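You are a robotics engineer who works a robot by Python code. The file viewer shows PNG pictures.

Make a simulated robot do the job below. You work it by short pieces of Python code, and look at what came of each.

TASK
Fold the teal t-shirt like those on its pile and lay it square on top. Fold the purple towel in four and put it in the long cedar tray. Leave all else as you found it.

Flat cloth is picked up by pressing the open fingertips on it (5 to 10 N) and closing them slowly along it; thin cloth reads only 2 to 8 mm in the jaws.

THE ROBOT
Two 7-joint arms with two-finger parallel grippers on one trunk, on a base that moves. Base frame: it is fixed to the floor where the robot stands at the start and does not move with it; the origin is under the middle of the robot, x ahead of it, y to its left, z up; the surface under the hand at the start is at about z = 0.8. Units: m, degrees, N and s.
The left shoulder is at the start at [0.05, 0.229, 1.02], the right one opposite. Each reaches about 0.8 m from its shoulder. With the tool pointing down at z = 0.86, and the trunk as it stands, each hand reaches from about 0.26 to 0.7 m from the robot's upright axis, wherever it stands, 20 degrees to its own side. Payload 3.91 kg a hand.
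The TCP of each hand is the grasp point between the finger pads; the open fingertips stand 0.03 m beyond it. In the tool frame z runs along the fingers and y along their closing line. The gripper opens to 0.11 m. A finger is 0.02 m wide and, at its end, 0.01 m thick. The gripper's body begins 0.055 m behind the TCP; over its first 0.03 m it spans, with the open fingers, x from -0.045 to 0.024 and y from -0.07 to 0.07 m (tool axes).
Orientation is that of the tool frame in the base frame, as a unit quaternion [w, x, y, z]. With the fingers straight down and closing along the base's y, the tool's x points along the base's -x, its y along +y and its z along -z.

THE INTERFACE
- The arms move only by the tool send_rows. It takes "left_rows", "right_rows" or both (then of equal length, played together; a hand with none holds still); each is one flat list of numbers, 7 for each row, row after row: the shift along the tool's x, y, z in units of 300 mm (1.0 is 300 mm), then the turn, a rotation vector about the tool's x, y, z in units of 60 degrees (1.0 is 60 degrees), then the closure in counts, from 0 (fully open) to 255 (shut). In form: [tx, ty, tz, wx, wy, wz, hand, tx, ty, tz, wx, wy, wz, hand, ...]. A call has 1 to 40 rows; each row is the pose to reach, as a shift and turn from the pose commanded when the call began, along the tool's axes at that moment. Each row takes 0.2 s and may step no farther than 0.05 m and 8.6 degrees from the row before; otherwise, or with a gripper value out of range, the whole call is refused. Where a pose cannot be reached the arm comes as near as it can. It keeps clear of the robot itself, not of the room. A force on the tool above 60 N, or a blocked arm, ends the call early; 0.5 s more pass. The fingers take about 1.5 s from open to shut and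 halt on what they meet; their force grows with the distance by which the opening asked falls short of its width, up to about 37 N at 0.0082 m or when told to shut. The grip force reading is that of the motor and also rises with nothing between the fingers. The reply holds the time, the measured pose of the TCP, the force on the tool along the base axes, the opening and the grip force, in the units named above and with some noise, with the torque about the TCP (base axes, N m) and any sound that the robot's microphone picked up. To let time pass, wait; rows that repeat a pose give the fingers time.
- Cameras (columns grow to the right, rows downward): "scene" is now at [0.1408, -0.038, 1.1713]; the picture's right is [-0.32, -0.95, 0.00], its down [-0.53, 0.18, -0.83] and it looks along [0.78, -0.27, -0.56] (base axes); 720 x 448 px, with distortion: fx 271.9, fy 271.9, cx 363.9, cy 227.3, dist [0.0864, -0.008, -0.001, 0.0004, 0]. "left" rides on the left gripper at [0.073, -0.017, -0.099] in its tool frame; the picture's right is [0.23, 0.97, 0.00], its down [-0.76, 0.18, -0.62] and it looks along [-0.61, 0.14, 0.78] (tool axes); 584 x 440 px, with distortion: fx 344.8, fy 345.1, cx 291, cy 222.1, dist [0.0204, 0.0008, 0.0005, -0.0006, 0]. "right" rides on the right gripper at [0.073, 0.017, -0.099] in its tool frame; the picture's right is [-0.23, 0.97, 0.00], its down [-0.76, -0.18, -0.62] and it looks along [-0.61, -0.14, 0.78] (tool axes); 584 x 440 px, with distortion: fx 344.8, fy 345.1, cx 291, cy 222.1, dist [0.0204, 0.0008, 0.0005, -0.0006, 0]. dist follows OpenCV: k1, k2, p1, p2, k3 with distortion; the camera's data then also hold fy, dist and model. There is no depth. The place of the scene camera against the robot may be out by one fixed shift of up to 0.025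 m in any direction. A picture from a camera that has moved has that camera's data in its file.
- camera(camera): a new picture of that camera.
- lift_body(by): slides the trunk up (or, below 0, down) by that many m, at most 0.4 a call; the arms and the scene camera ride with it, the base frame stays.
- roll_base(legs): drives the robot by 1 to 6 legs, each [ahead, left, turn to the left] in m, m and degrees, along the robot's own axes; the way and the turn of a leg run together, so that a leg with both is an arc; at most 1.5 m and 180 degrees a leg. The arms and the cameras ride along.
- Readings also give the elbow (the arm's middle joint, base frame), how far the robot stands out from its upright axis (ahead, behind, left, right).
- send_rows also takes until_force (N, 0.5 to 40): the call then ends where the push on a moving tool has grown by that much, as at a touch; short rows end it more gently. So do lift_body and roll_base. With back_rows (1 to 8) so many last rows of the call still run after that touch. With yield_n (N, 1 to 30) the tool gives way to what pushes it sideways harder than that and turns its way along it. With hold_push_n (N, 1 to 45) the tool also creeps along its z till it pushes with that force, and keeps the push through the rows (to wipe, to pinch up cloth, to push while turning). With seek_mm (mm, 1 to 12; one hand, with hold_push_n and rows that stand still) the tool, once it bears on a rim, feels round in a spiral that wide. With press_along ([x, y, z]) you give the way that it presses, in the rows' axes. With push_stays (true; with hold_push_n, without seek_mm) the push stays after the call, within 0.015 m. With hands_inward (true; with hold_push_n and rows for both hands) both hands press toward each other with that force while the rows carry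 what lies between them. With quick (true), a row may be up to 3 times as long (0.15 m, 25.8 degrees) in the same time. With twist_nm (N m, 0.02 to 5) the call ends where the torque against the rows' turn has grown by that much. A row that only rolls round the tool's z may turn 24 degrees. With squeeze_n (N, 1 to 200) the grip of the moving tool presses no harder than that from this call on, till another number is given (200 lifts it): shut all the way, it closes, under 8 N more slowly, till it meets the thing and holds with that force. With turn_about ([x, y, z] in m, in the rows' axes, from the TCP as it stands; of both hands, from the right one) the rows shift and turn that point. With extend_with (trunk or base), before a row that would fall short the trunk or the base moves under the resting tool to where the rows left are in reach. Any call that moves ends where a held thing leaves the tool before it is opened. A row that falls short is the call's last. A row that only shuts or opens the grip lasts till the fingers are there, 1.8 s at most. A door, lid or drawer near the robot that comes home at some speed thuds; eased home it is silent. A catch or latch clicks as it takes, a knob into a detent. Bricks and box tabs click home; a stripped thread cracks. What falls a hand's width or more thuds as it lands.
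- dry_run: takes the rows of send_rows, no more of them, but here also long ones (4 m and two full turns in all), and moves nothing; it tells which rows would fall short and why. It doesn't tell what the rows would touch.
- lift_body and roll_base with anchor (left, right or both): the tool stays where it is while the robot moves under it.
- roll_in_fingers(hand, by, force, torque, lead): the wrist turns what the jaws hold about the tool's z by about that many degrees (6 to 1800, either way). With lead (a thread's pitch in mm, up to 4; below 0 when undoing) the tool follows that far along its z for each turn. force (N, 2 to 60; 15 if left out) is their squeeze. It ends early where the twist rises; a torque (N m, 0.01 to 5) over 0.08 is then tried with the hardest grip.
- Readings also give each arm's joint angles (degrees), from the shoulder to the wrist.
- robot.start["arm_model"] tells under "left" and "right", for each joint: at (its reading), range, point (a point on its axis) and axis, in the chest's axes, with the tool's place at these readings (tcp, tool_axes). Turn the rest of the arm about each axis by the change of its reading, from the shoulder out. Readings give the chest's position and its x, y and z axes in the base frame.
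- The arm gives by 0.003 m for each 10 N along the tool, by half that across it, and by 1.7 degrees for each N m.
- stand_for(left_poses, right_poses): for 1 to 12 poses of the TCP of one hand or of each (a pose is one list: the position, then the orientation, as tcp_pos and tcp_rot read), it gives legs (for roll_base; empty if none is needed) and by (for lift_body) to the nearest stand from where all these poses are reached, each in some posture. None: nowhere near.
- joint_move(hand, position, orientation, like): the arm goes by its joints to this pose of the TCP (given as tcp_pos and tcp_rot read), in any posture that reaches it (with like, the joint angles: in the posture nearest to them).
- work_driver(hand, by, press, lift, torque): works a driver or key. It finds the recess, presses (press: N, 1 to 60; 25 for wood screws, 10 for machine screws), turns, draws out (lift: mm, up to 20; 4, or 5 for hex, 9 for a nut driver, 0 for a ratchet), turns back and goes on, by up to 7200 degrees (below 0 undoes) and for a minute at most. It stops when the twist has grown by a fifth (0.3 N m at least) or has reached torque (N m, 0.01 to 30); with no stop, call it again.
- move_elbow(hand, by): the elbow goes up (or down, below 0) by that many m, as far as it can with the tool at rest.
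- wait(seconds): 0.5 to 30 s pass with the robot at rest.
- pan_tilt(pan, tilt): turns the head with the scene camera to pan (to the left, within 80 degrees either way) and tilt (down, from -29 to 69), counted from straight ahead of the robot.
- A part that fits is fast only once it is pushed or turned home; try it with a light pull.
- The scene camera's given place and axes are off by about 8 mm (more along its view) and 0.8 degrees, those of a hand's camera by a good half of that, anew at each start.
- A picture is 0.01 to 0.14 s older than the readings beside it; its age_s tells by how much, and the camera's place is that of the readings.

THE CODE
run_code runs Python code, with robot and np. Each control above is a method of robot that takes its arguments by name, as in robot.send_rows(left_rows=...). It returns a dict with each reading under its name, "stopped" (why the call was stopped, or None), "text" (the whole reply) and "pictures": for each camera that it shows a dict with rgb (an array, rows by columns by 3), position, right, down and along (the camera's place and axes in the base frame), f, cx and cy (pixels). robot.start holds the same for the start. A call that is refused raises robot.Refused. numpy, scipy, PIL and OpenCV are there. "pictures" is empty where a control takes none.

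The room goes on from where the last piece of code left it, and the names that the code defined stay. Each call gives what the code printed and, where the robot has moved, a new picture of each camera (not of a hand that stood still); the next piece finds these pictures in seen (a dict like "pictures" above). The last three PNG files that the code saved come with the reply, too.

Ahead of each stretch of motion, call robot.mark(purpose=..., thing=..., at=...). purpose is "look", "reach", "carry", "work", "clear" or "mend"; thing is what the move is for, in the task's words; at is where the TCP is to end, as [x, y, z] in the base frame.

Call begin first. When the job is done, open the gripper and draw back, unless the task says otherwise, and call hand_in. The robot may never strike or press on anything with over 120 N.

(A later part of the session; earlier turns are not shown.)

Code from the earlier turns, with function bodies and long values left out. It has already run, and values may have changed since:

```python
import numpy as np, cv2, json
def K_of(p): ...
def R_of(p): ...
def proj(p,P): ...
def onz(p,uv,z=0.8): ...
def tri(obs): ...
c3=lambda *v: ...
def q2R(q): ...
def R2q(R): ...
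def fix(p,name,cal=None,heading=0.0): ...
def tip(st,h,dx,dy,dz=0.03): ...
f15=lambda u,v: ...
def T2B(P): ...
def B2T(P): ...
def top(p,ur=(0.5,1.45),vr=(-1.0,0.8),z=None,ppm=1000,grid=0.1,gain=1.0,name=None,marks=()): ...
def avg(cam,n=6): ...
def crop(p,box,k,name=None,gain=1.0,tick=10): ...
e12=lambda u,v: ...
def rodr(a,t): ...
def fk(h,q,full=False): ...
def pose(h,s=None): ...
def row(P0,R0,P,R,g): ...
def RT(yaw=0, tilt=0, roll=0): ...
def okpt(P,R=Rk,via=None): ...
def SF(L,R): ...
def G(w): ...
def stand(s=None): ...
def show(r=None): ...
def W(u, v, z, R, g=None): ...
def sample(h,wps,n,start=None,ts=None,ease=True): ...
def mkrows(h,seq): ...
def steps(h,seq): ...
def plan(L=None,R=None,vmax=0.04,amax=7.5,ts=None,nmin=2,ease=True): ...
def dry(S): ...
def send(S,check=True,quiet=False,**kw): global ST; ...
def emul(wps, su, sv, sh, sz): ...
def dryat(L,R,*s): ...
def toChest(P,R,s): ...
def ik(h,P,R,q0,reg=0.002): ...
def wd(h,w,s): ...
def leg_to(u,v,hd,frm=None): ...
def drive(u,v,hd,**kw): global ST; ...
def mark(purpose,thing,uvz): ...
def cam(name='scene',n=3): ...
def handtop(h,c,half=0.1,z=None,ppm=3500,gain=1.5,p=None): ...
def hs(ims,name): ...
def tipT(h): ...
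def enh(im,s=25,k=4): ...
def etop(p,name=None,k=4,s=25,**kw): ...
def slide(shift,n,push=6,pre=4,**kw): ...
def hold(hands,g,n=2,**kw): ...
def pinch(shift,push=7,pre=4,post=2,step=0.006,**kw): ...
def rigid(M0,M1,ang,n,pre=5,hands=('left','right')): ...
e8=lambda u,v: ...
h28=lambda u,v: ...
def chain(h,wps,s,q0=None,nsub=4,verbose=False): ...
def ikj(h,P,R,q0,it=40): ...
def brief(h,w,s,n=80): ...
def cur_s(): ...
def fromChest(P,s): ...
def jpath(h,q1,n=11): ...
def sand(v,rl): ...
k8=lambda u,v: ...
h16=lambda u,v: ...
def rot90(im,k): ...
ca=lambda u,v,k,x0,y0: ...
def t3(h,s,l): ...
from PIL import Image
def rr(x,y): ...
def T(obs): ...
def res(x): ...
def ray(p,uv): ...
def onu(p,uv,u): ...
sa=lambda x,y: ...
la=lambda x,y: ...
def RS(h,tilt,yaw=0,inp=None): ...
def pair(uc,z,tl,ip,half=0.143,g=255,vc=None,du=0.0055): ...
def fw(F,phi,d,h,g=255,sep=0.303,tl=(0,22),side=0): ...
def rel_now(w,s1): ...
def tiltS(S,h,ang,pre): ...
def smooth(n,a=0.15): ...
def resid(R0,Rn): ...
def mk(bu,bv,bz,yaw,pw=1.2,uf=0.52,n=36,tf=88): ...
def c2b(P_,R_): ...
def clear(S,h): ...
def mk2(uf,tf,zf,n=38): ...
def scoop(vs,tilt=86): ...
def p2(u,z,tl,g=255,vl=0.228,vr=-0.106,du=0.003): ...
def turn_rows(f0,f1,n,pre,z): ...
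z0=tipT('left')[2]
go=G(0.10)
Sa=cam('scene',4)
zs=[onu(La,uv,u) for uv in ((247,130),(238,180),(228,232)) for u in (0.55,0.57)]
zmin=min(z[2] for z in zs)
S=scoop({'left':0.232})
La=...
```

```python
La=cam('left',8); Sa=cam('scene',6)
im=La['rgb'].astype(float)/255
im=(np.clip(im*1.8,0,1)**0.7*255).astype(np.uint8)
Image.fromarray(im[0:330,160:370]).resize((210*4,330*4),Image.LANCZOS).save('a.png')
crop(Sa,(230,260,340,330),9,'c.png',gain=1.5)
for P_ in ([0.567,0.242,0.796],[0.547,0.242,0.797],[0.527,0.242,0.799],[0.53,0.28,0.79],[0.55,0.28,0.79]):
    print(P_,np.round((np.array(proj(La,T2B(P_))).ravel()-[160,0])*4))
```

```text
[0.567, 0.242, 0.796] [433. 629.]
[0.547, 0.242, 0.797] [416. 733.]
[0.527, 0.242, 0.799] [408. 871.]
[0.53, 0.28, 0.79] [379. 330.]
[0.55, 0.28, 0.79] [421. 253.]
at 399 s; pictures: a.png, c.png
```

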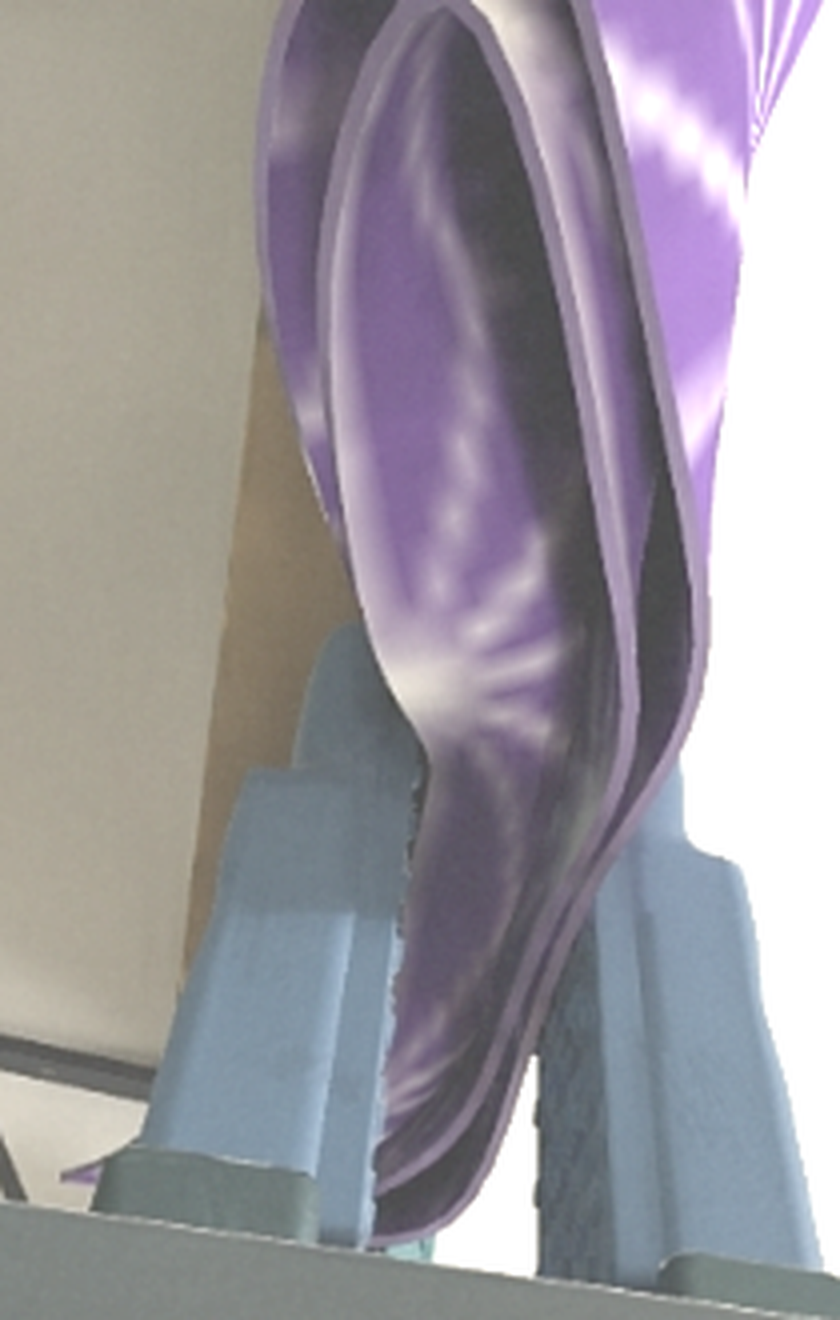

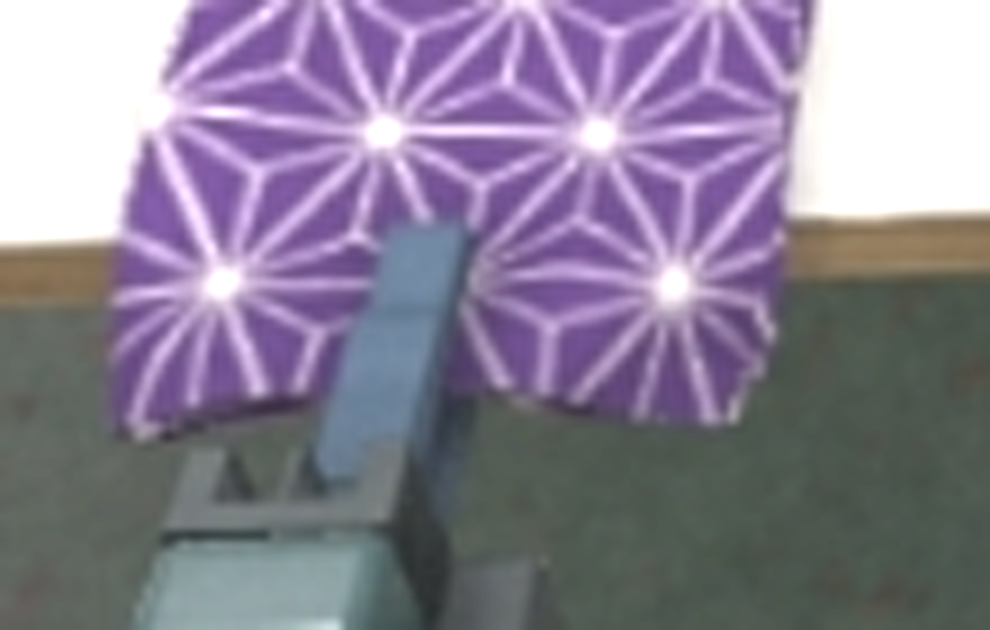

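```python
R_=RT(0,86,90)
S={'left':[W(0.5675,0.232,0.808,R_,G(0.024)),W(0.5675,0.232,0.809,R_,G(0.026)),W(0.563,0.232,0.8095,R_,G(0.026)),W(0.558,0.232,0.811,R_,G(0.026)),W(0.558,0.232,0.811,R_,G(0.026))]}
send(S,quiet=True)
La=cam('left',5)
im=(np.clip(La['rgb']/255*1.8,0,1)**0.7*255).astype(np.uint8)
Image.fromarray(im[0:330,160:370]).resize((210*3,330*3),Image.LANCZOS).save('a.png')
show()
```

```text
t 399.9 stopped None stand [ 0.104  0.047 -0.7  ] chest z 1.2185 out [0.48, 0.3, 0.48, 0.6]
  left tcp [0.5276 0.2321 0.8136] tip [0.5575 0.232  0.8114] F [-0.8  0.2  0.6] w 0.0262 gf 0.0 q [36.8, 40.5, -105.9, 97.0, -58.1, -82.2, 35.7]
  right tcp [ 0.5202 -0.2487  1.0224] tip [ 0.5404 -0.2487  1.0002] F [-1.4  0.1  1. ] w 0.0792 gf 0.0 q [40.8, 79.6, -51.5, 137.7, 40.4, -66.4, -17.1]
  > left joints allow a turn about the tool's z of: [220.0, -140.0]
at 400 s; pictures: scene, left, a.png
```

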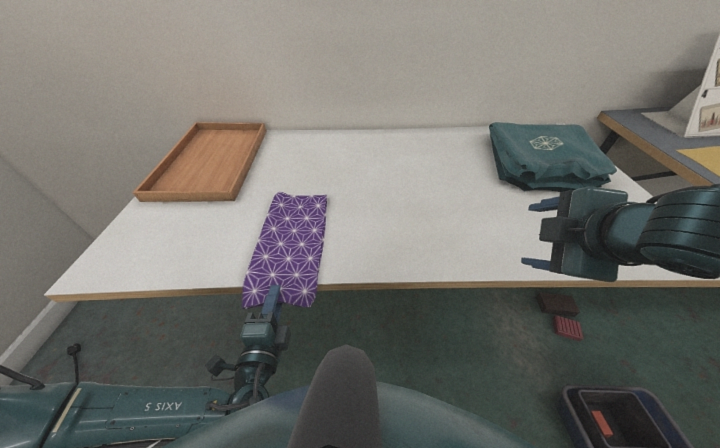

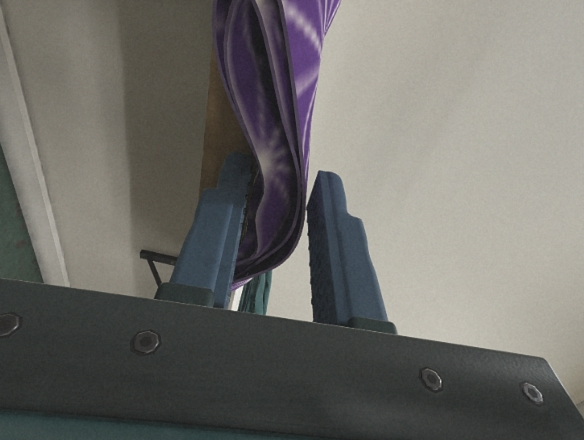

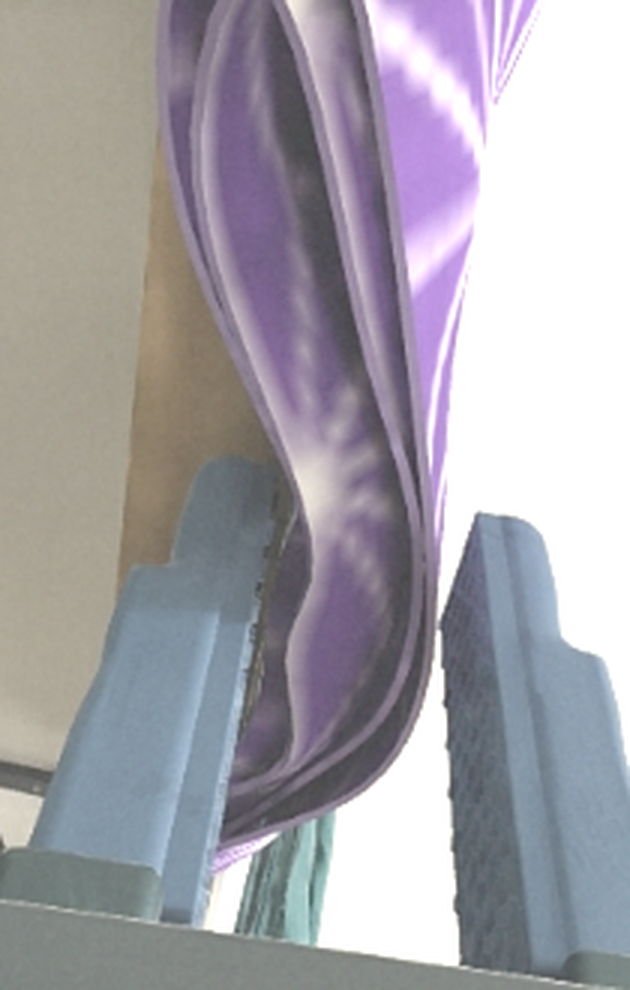

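```python
def onv(p,uv,v):
    o=B2T(np.array(p['position'])); d=B2T(ray(p,uv)[0]); return (o+d*(v-o[1])/d[1]).round(3)
for nm,pts in (('ply4',[(180,220),(250,400),(295,515),(266,590),(256,700)]),('ply3',[(312,570),(288,650),(292,760)]),('ply2',[(418,560),(400,690),(310,765)]),('ply1',[(430,640),(385,770),(300,825)])):
    for q in pts:
        uv=(160+q[0]/3,q[1]/3); print(nm,q,[tuple(float(x) for x in onv(La,uv,v)[[0,2]]) for v in (0.262,0.242,0.232,0.222,0.20)])
Sa=cam('scene',6); crop(Sa,(230,260,340,330),9,'c.png',gain=1.5)
im=(np.clip(cam('left',10)['rgb']/255*2.6,0,1)**0.7*255).astype(np.uint8)
Image.fromarray(im[130:300,210:320]).resize((110*7,170*7),Image.BICUBIC).save('a.png')
```

```text
ply4 (180, 220) [(0.579, 0.777), (0.643, 0.764), (0.675, 0.758), (0.707, 0.751), (0.778, 0.737)]
ply4 (250, 400) [(0.53, 0.796), (0.572, 0.791), (0.594, 0.789), (0.615, 0.786), (0.662, 0.781)]
ply4 (295, 515) [(0.51, 0.804), (0.544, 0.802), (0.561, 0.801), (0.578, 0.8), (0.615, 0.798)]
ply4 (266, 590) [(0.498, 0.803), (0.527, 0.801), (0.541, 0.8), (0.555, 0.799), (0.587, 0.797)]
ply4 (256, 700) [(0.485, 0.805), (0.508, 0.803), (0.52, 0.803), (0.532, 0.802), (0.557, 0.801)]
ply3 (312, 570) [(0.502, 0.806), (0.533, 0.806), (0.548, 0.805), (0.563, 0.805), (0.597, 0.804)]
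ply3 (288, 650) [(0.491, 0.806), (0.517, 0.805), (0.53, 0.805), (0.543, 0.805), (0.571, 0.804)]
ply3 (292, 760) [(0.48, 0.808), (0.501, 0.808), (0.512, 0.808), (0.522, 0.808), (0.545, 0.808)]
ply2 (418, 560) [(0.507, 0.815), (0.54, 0.818), (0.557, 0.819), (0.573, 0.821), (0.609, 0.824)]
ply2 (400, 690) [(0.49, 0.814), (0.515, 0.817), (0.527, 0.819), (0.54, 0.82), (0.567, 0.823)]
ply2 (310, 765) [(0.48, 0.809), (0.501, 0.81), (0.512, 0.81), (0.522, 0.81), (0.545, 0.811)]
ply1 (430, 640) [(0.496, 0.816), (0.525, 0.82), (0.539, 0.822), (0.553, 0.824), (0.583, 0.828)]
ply1 (385, 770) [(0.481, 0.814), (0.503, 0.817), (0.513, 0.818), (0.524, 0.819), (0.548, 0.823)]
ply1 (300, 825) [(0.475, 0.809), (0.494, 0.81), (0.503, 0.81), (0.512, 0.811), (0.533, 0.811)]
at 400 s; pictures: c.png, a.png
```

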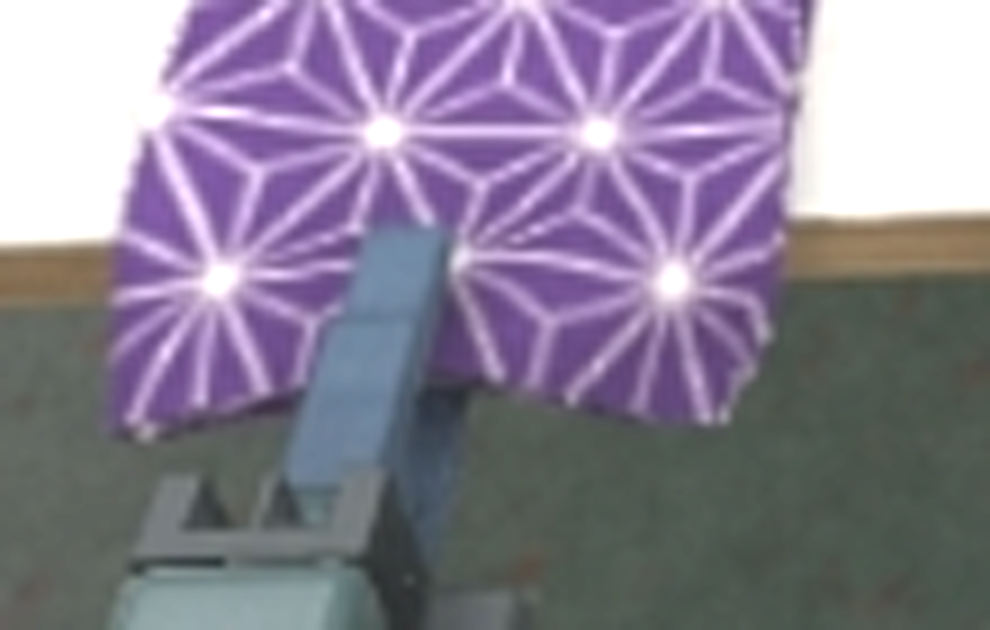

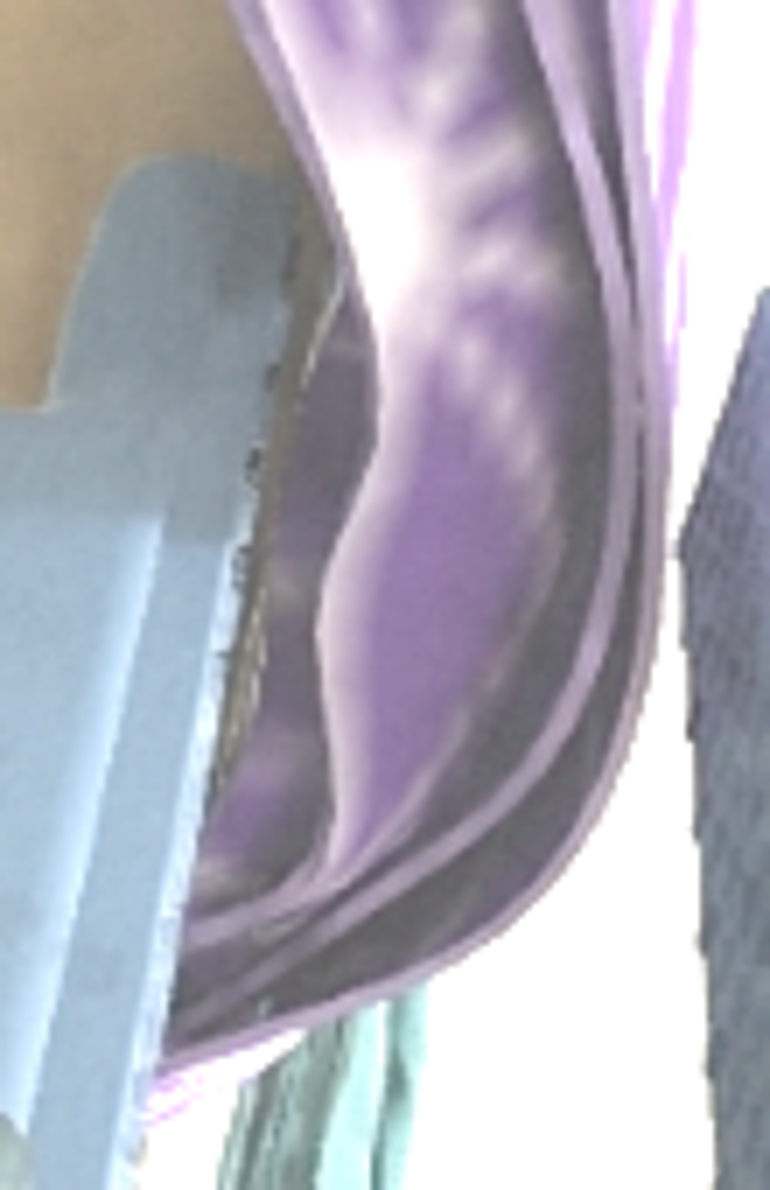

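```python
S={'left':[W(0.5555,0.232,0.8115,R_,G(0.020)),W(0.553,0.232,0.8115,R_,G(0.014)),W(0.552,0.232,0.8115,R_,255),W(0.552,0.232,0.8115,R_,255),W(0.552,0.232,0.8115,R_,255)]}
send(S,squeeze_n=35)
La=cam('left',5)
im=(np.clip(La['rgb']/255*1.8,0,1)**0.7*255).astype(np.uint8)
Image.fromarray(im[0:330,160:370]).resize((210*3,330*3),Image.LANCZOS).save('a.png')
Sa=cam('scene',4)
top(Sa,ur=(0.48,1.38),vr=(0.1,0.78),ppm=1200,grid=0.05,name='c.png',gain=1.2,z=0.808)
```

```text
t 401.2 stopped None stand [ 0.104  0.047 -0.7  ] chest z 1.2183 out [0.48, 0.3, 0.48, 0.6]
  left tcp [0.5225 0.2317 0.8131] tip [0.5524 0.2317 0.8112] F [-0.8  0.2  0.8] w 0.0136 gf 36.9 q [37.2, 40.1, -107.3, 97.1, -58.1, -84.0, 36.0]
  right tcp [ 0.5202 -0.2487  1.0224] tip [ 0.5404 -0.2487  1.0002] F [-1.3 -0.2  1.1] w 0.0792 gf 0.0 q [40.9, 79.6, -51.5, 137.7, 40.4, -66.4, -17.1]
  > left joints allow a turn about the tool's z of: [220.0, -140.0]
at 401 s; pictures: scene, left, a.png, c.png
```

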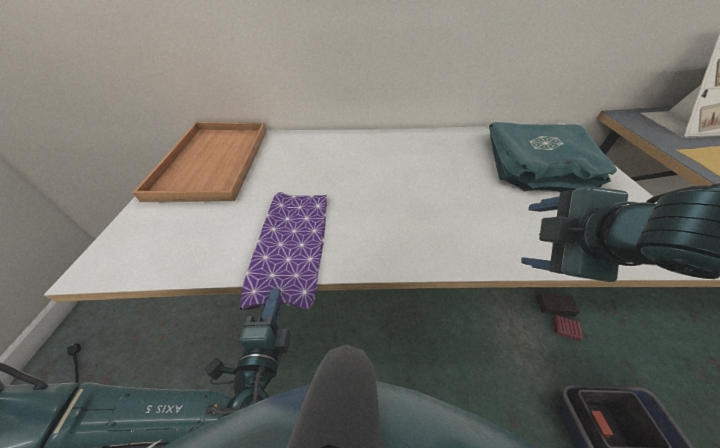

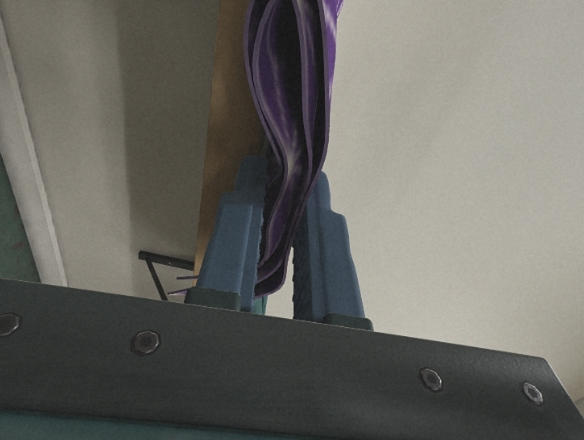

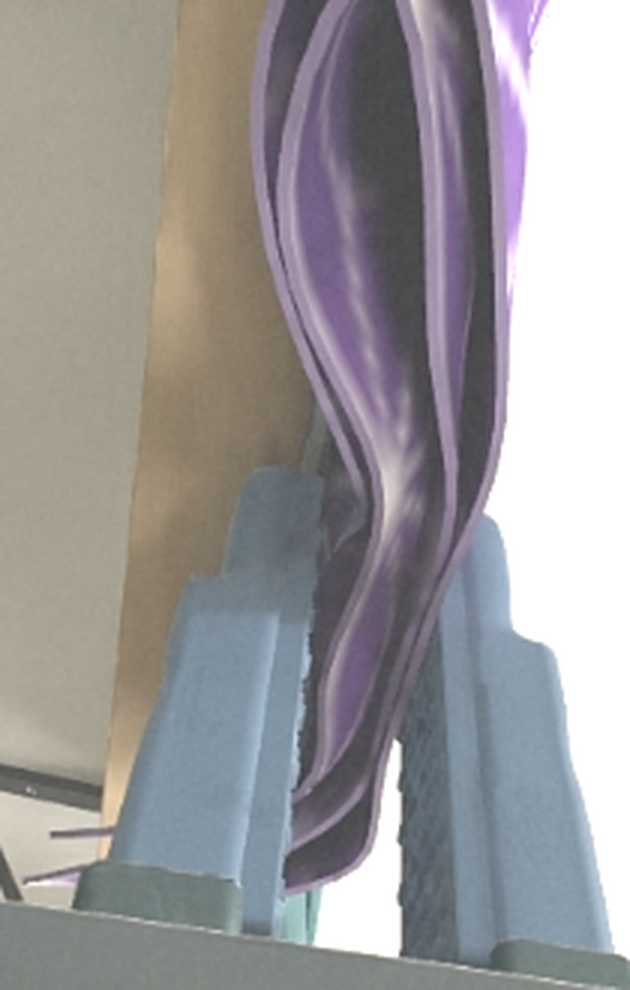

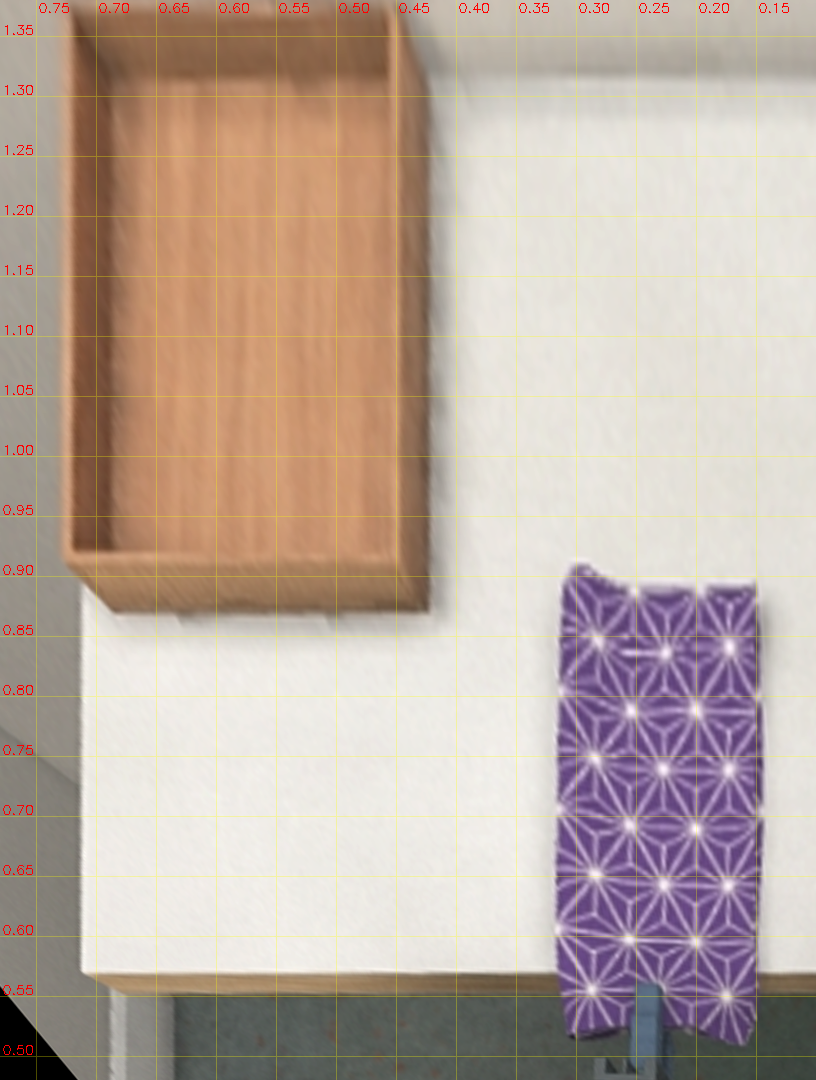

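```python
s2=(0.43,0.05,-10,1.16)
for w in (W(1.27,0.555,1.165,RT(0,88,90),255),W(1.28,0.55,1.165,RT(3,88,90),255),W(0.95,0.56,0.83,RT(0,42,90),255)):
    print(wd('left',w,s2), dryat([w],None,*s2)[:120])
S=plan(L=[W(0.575,0.232,0.90,RT(0,84,90),255),W(0.64,0.24,1.06,RT(0,82,90),255),W(0.70,0.27,1.19,RT(0,84,90),255),W(0.71,0.40,1.255,RT(4,86,90),255),W(0.70,0.62,1.27,RT(9,88,90),255)],
       R=[W(0.545,-0.245,1.02,RT(0,42,-80),G(0.08)),W(0.55,-0.24,1.05,RT(0,44,-80),G(0.08)),W(0.56,-0.235,1.08,RT(0,46,-80),G(0.08)),W(0.57,-0.23,1.10,RT(0,48,-80),G(0.08)),W(0.575,-0.225,1.11,RT(0,50,-80),G(0.08))],vmax=0.035)
print(len(S['left']),dry(S))
```

```text
0.604 every row is in reach
0.606 every row is in reach
0.441 every row is in reach
39 every row is in reach
at 401 s; pictures: scene
```

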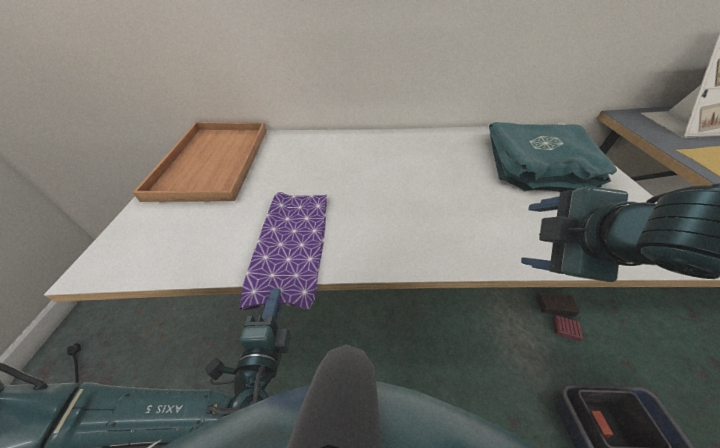

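```python
S=plan(L=[W(0.578,0.232,0.90,RT(0,84,90),255),W(0.65,0.234,1.04,RT(0,82,90),255),W(0.72,0.24,1.13,RT(0,82,90),255)],
       R=[W(0.55,-0.243,1.04,RT(0,44,-80),G(0.08)),W(0.565,-0.233,1.08,RT(0,47,-80),G(0.08)),W(0.575,-0.225,1.11,RT(0,50,-80),G(0.08))],vmax=0.03)
mark('carry','purple towel',[0.69,0.24,1.134])
send(S)
Sa=cam('scene',3); crop(Sa,(130,80,370,300),4,'a.png',gain=1.3)
```

```text
t 405.9 stopped None stand [ 0.104  0.047 -0.7  ] chest z 1.2195 out [0.62, 0.3, 0.52, 0.58]
  left tcp [0.6905 0.2391 1.1343] tip [0.7202 0.2391 1.1301] F [-0.9  0.4  0. ] w 0.0134 gf 37.0 q [76.2, 51.1, -84.9, 116.7, -2.0, -66.1, -2.2]
  right tcp [ 0.5524 -0.2249  1.1287] tip [ 0.5754 -0.2249  1.1094] F [-2.  -0.1  0.8] w 0.0792 gf 0.0 q [55.1, 70.0, -43.9, 136.7, 48.4, -80.9, -21.7]
  > left joints allow a turn about the tool's z of: [210.0, -260.0]
  > right joints allow a turn about the tool's z of: [240.0, -150.0]
at 406 s; pictures: scene, right, left, a.png
```

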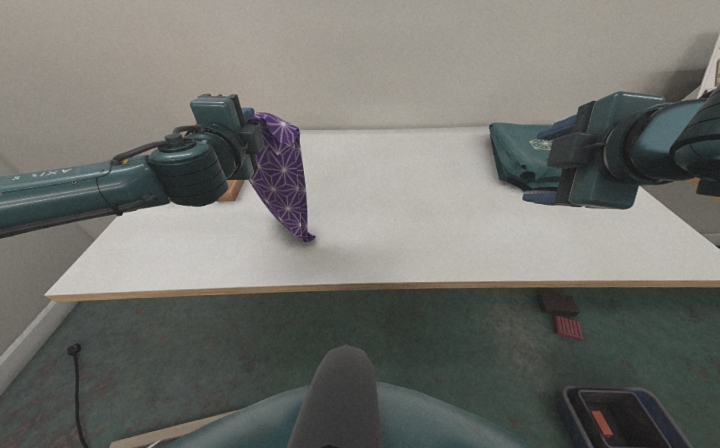

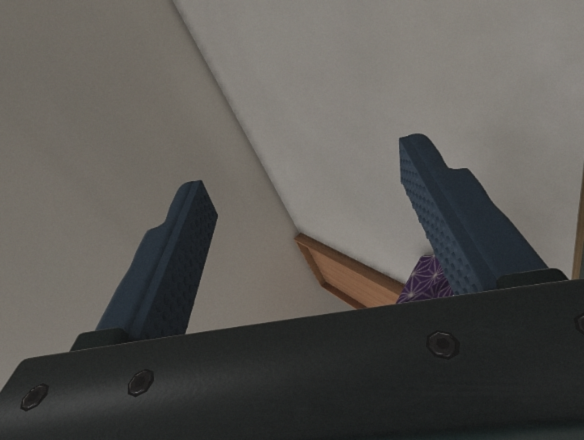

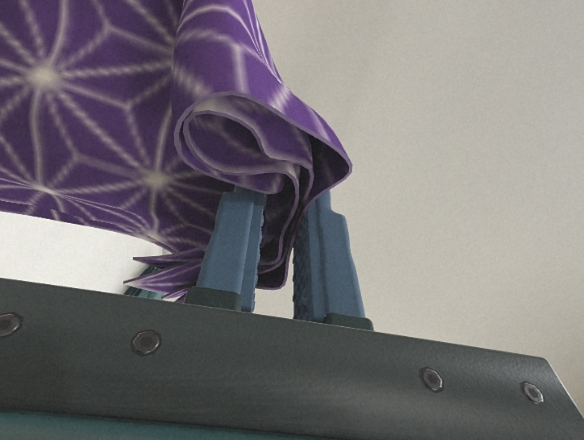

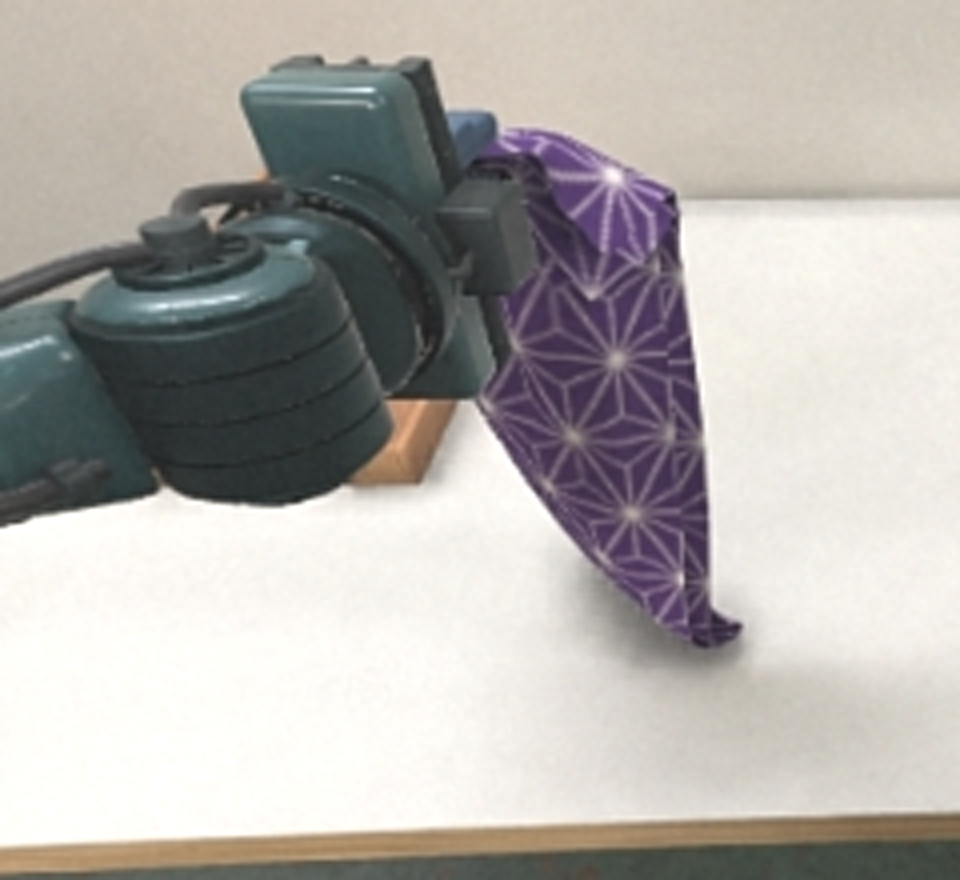

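```python
Sa=cam('scene',8); La=cam('left',4); Ra=cam('right',6)
crop(Sa,(240,100,330,255),7,'a.png',gain=1.6)
crop(Ra,(380,230,470,310),9,'b.png',gain=2.4)
print(np.round(B2T(np.array(onz(Sa,(307,241),0.802)).ravel()),3),np.round(B2T(np.array(onz(Sa,(315,236.5),0.802)).ravel()),3))
print(np.round(B2T(np.array(onz(Ra,(421,256),0.802)).ravel()),3),np.round(B2T(np.array(onz(Ra,(396,304),0.802)).ravel()),3))
```

```text
[0.707 0.189 0.802] [0.723 0.169 0.802]
[0.828 0.275 0.802] [0.967 0.558 0.802]
at 406 s; pictures: a.png, b.png
```

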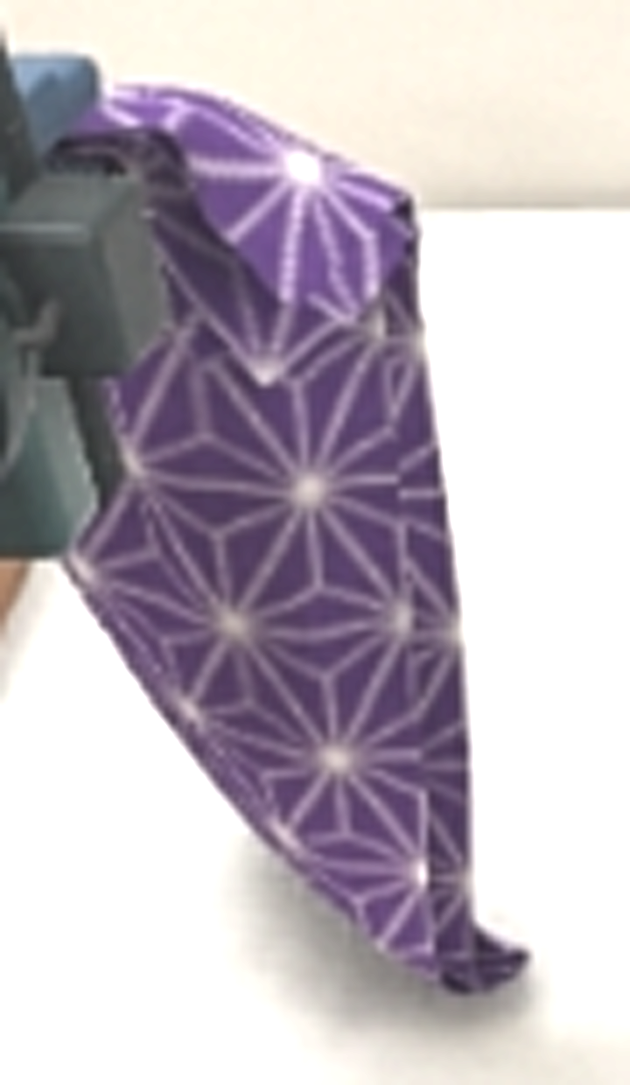

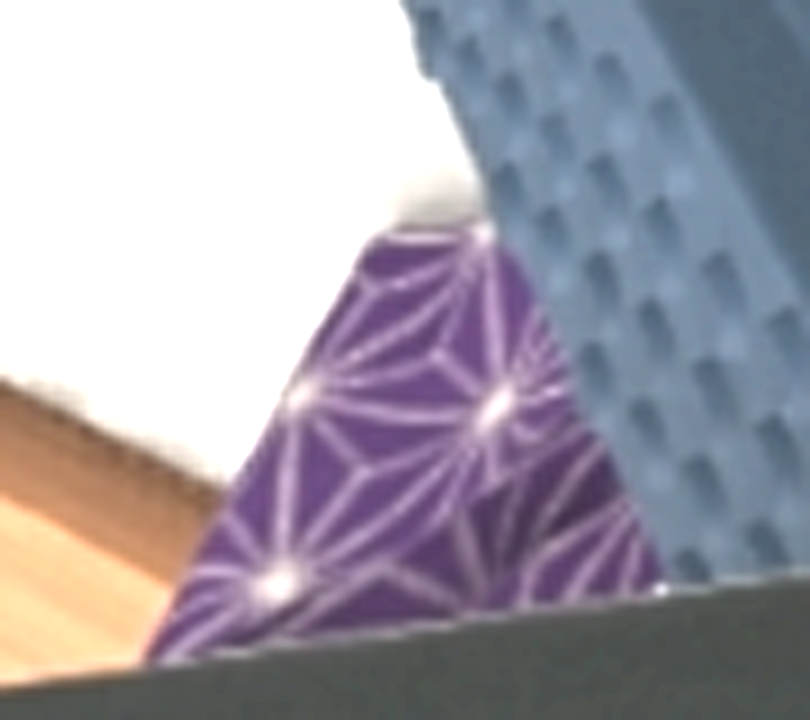

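```python
S=plan(L=[W(0.74,0.255,1.20,RT(0,84,90),255),W(0.735,0.38,1.245,RT(3,86,90),255),W(0.71,0.56,1.26,RT(7,88,90),255)],vmax=0.03)
mark('carry','purple towel',[0.68,0.556,1.261])
send(S)
ST=robot.pan_tilt(pan=32,tilt=36)
Sa=cam('scene',4); crop(Sa,(180,40,500,400),3,'a.png',gain=1.4)
```

```text
t 411.3 stopped None stand [ 0.104  0.047 -0.7  ] chest z 1.2195 out [0.6, 0.3, 0.6, 0.58]
  left tcp [0.6804 0.5567 1.2616] tip [0.7102 0.5603 1.2605] F [-1.1  0.2  0.1] w 0.0136 gf 37.1 q [87.5, 86.0, -78.4, 99.2, 28.6, -23.5, -28.8]
  right tcp [ 0.5523 -0.2249  1.1287] tip [ 0.5753 -0.225   1.1094] F [-1.7 -0.1  1.1] w 0.0792 gf 0.0 q [55.1, 70.1, -44.0, 136.7, 48.4, -80.8, -21.6]
  > left joints allow a turn about the tool's z of: [150.0, -200.0]
at 413 s; pictures: scene, left, a.png
```

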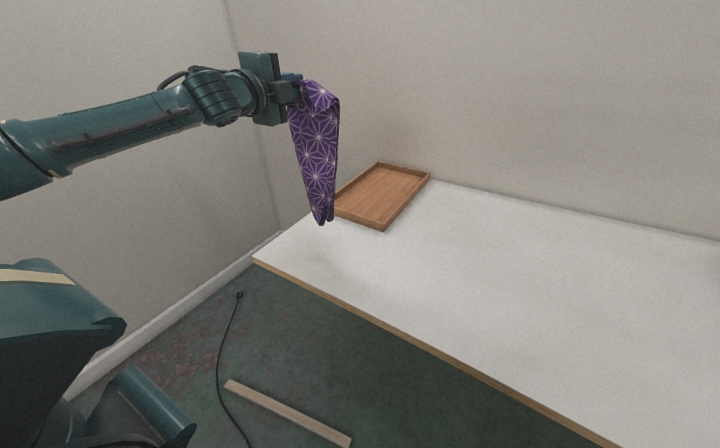

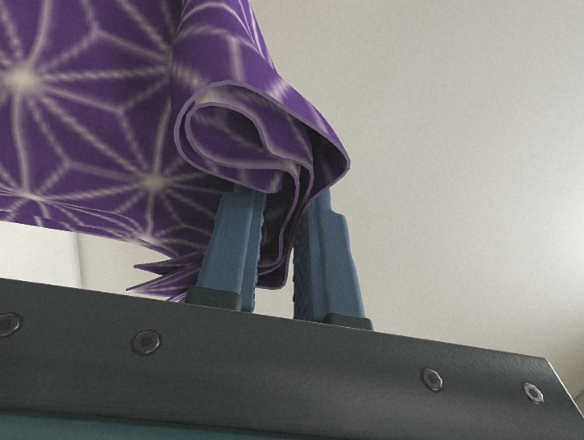

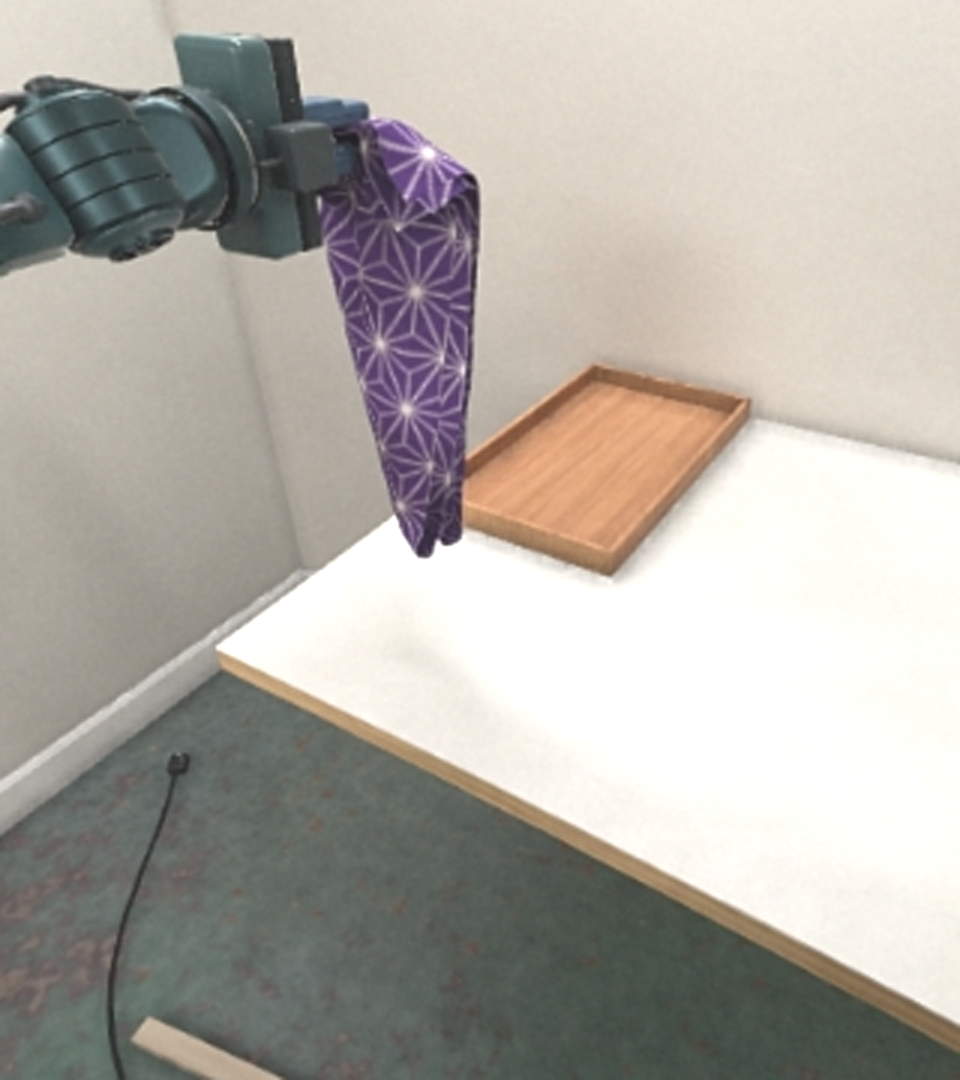

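```python
mark('carry','purple towel',[1.08,0.46,1.225])
ST=robot.lift_body(by=1.183-cur_s()[3])
drive(0.425,0.05,-10)
Sa=cam('scene',4); crop(Sa,(120,20,500,400),3,'a.png',gain=1.3)
top(Sa,ur=(0.8,1.4),vr=(0.3,0.8),ppm=1500,grid=0.05,name='c.png',gain=1.2,z=0.834)
```

```text
t 417.2 stopped None stand [ 0.42   0.058 -8.8  ] chest z 1.182 out [0.6, 0.3, 0.6, 0.58]
  left tcp [1.0647 0.4753 1.2255] tip [1.0947 0.4746 1.2244] F [-1.1  0.5  0.2] w 0.0136 gf 37.4 q [90.5, 85.9, -81.5, 99.1, 28.6, -23.5, -28.6]
  right tcp [ 0.8262 -0.2799  1.0923] tip [ 0.8489 -0.2832  1.073 ] F [-1.7  0.   1.3] w 0.0792 gf 0.1 q [56.2, 70.4, -45.0, 136.7, 48.6, -80.5, -21.4]
at 419 s; pictures: scene, right, left, a.png, c.png
```

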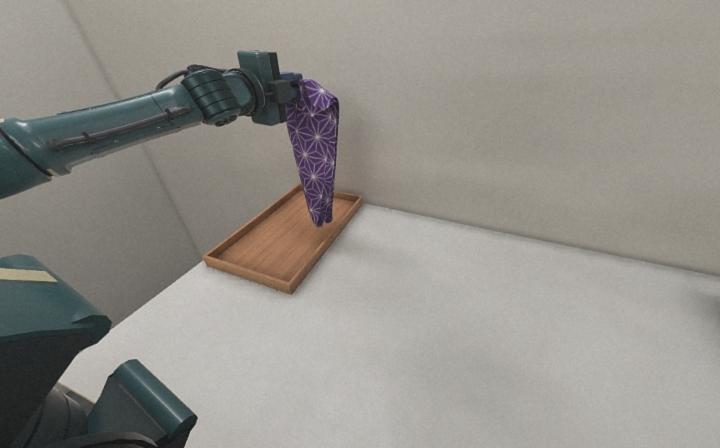

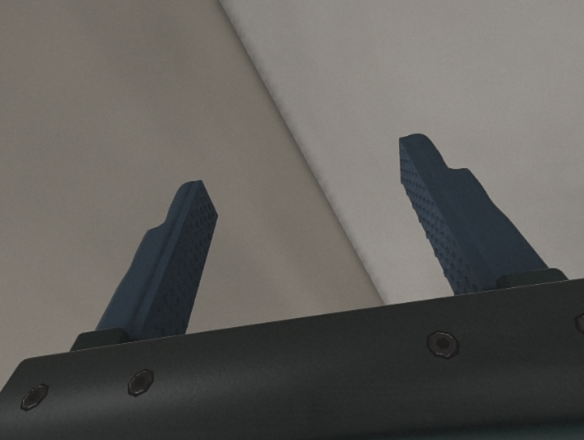

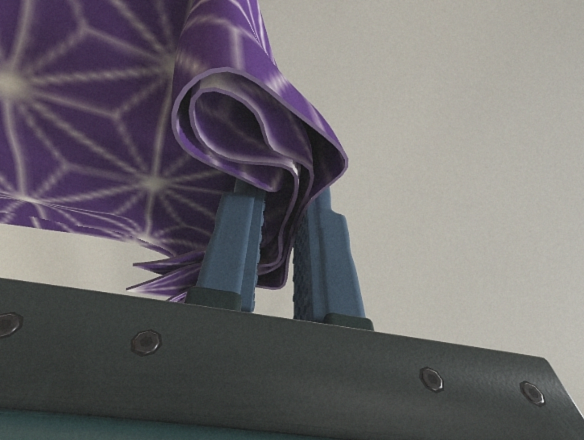

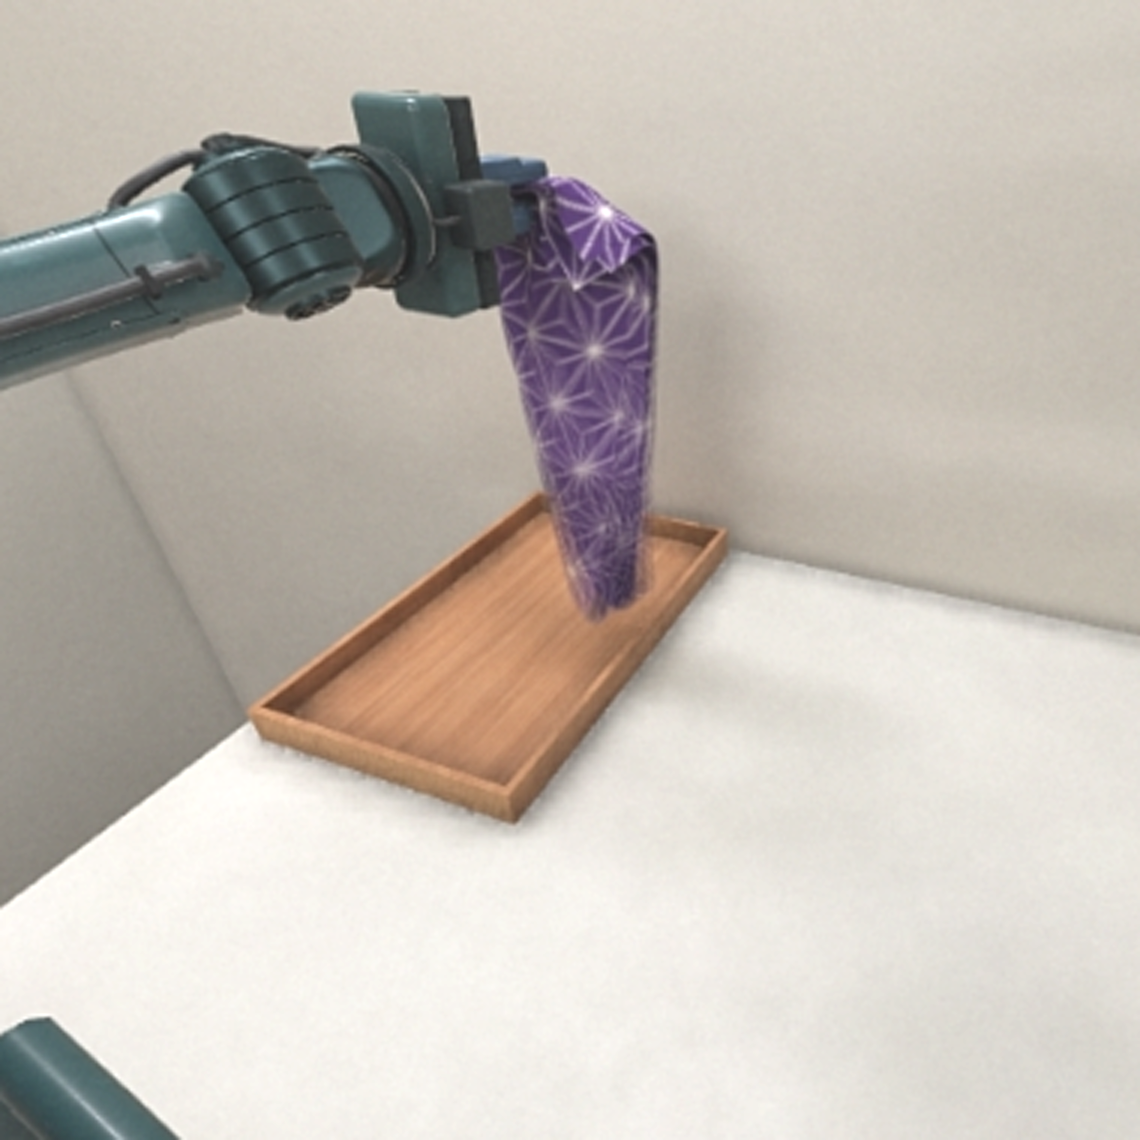

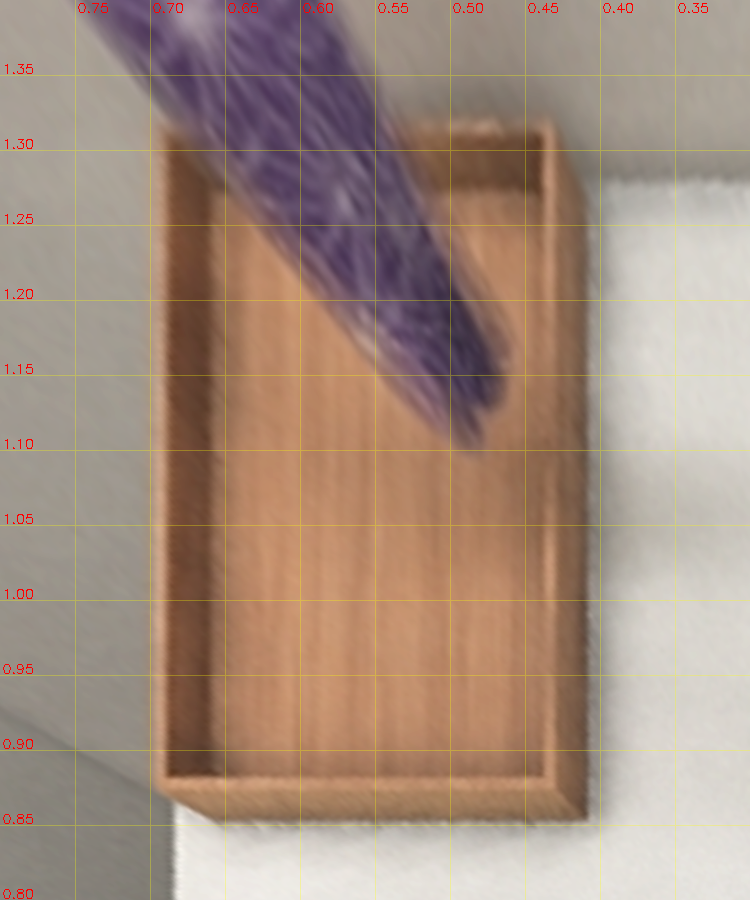

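```python
S=plan(L=[W(1.268,0.552,1.20,RT(32,88,90),255)],vmax=0.016,amax=3)
print(len(S['left']),wd('left',S['left'][-1],cur_s()))
mark('carry','purple towel',[1.243,0.536,1.20])
send(S)
Sa=cam('scene',3); crop(Sa,(240,60,420,260),5,'a.png',gain=1.4)
```

```text
19 0.599
t 423.5 stopped None stand [ 0.42   0.058 -8.8  ] chest z 1.182 out [0.77, 0.3, 0.62, 0.58]
  left tcp [1.2422 0.536  1.2008] tip [1.2676 0.5519 1.1996] F [-0.9  0.6 -0.1] w 0.0136 gf 36.8 q [89.0, 38.9, -76.6, 30.6, 1.9, -32.7, -14.1]
  right tcp [ 0.8266 -0.2797  1.0922] tip [ 0.8494 -0.2831  1.0729] F [-1.5  0.3  1.3] w 0.0792 gf 0.0 q [56.2, 70.4, -45.0, 136.7, 48.6, -80.5, -21.4]
  > left joints allow a turn about the tool's z of: [190.0, -240.0]
at 424 s; pictures: scene, left, a.png
```

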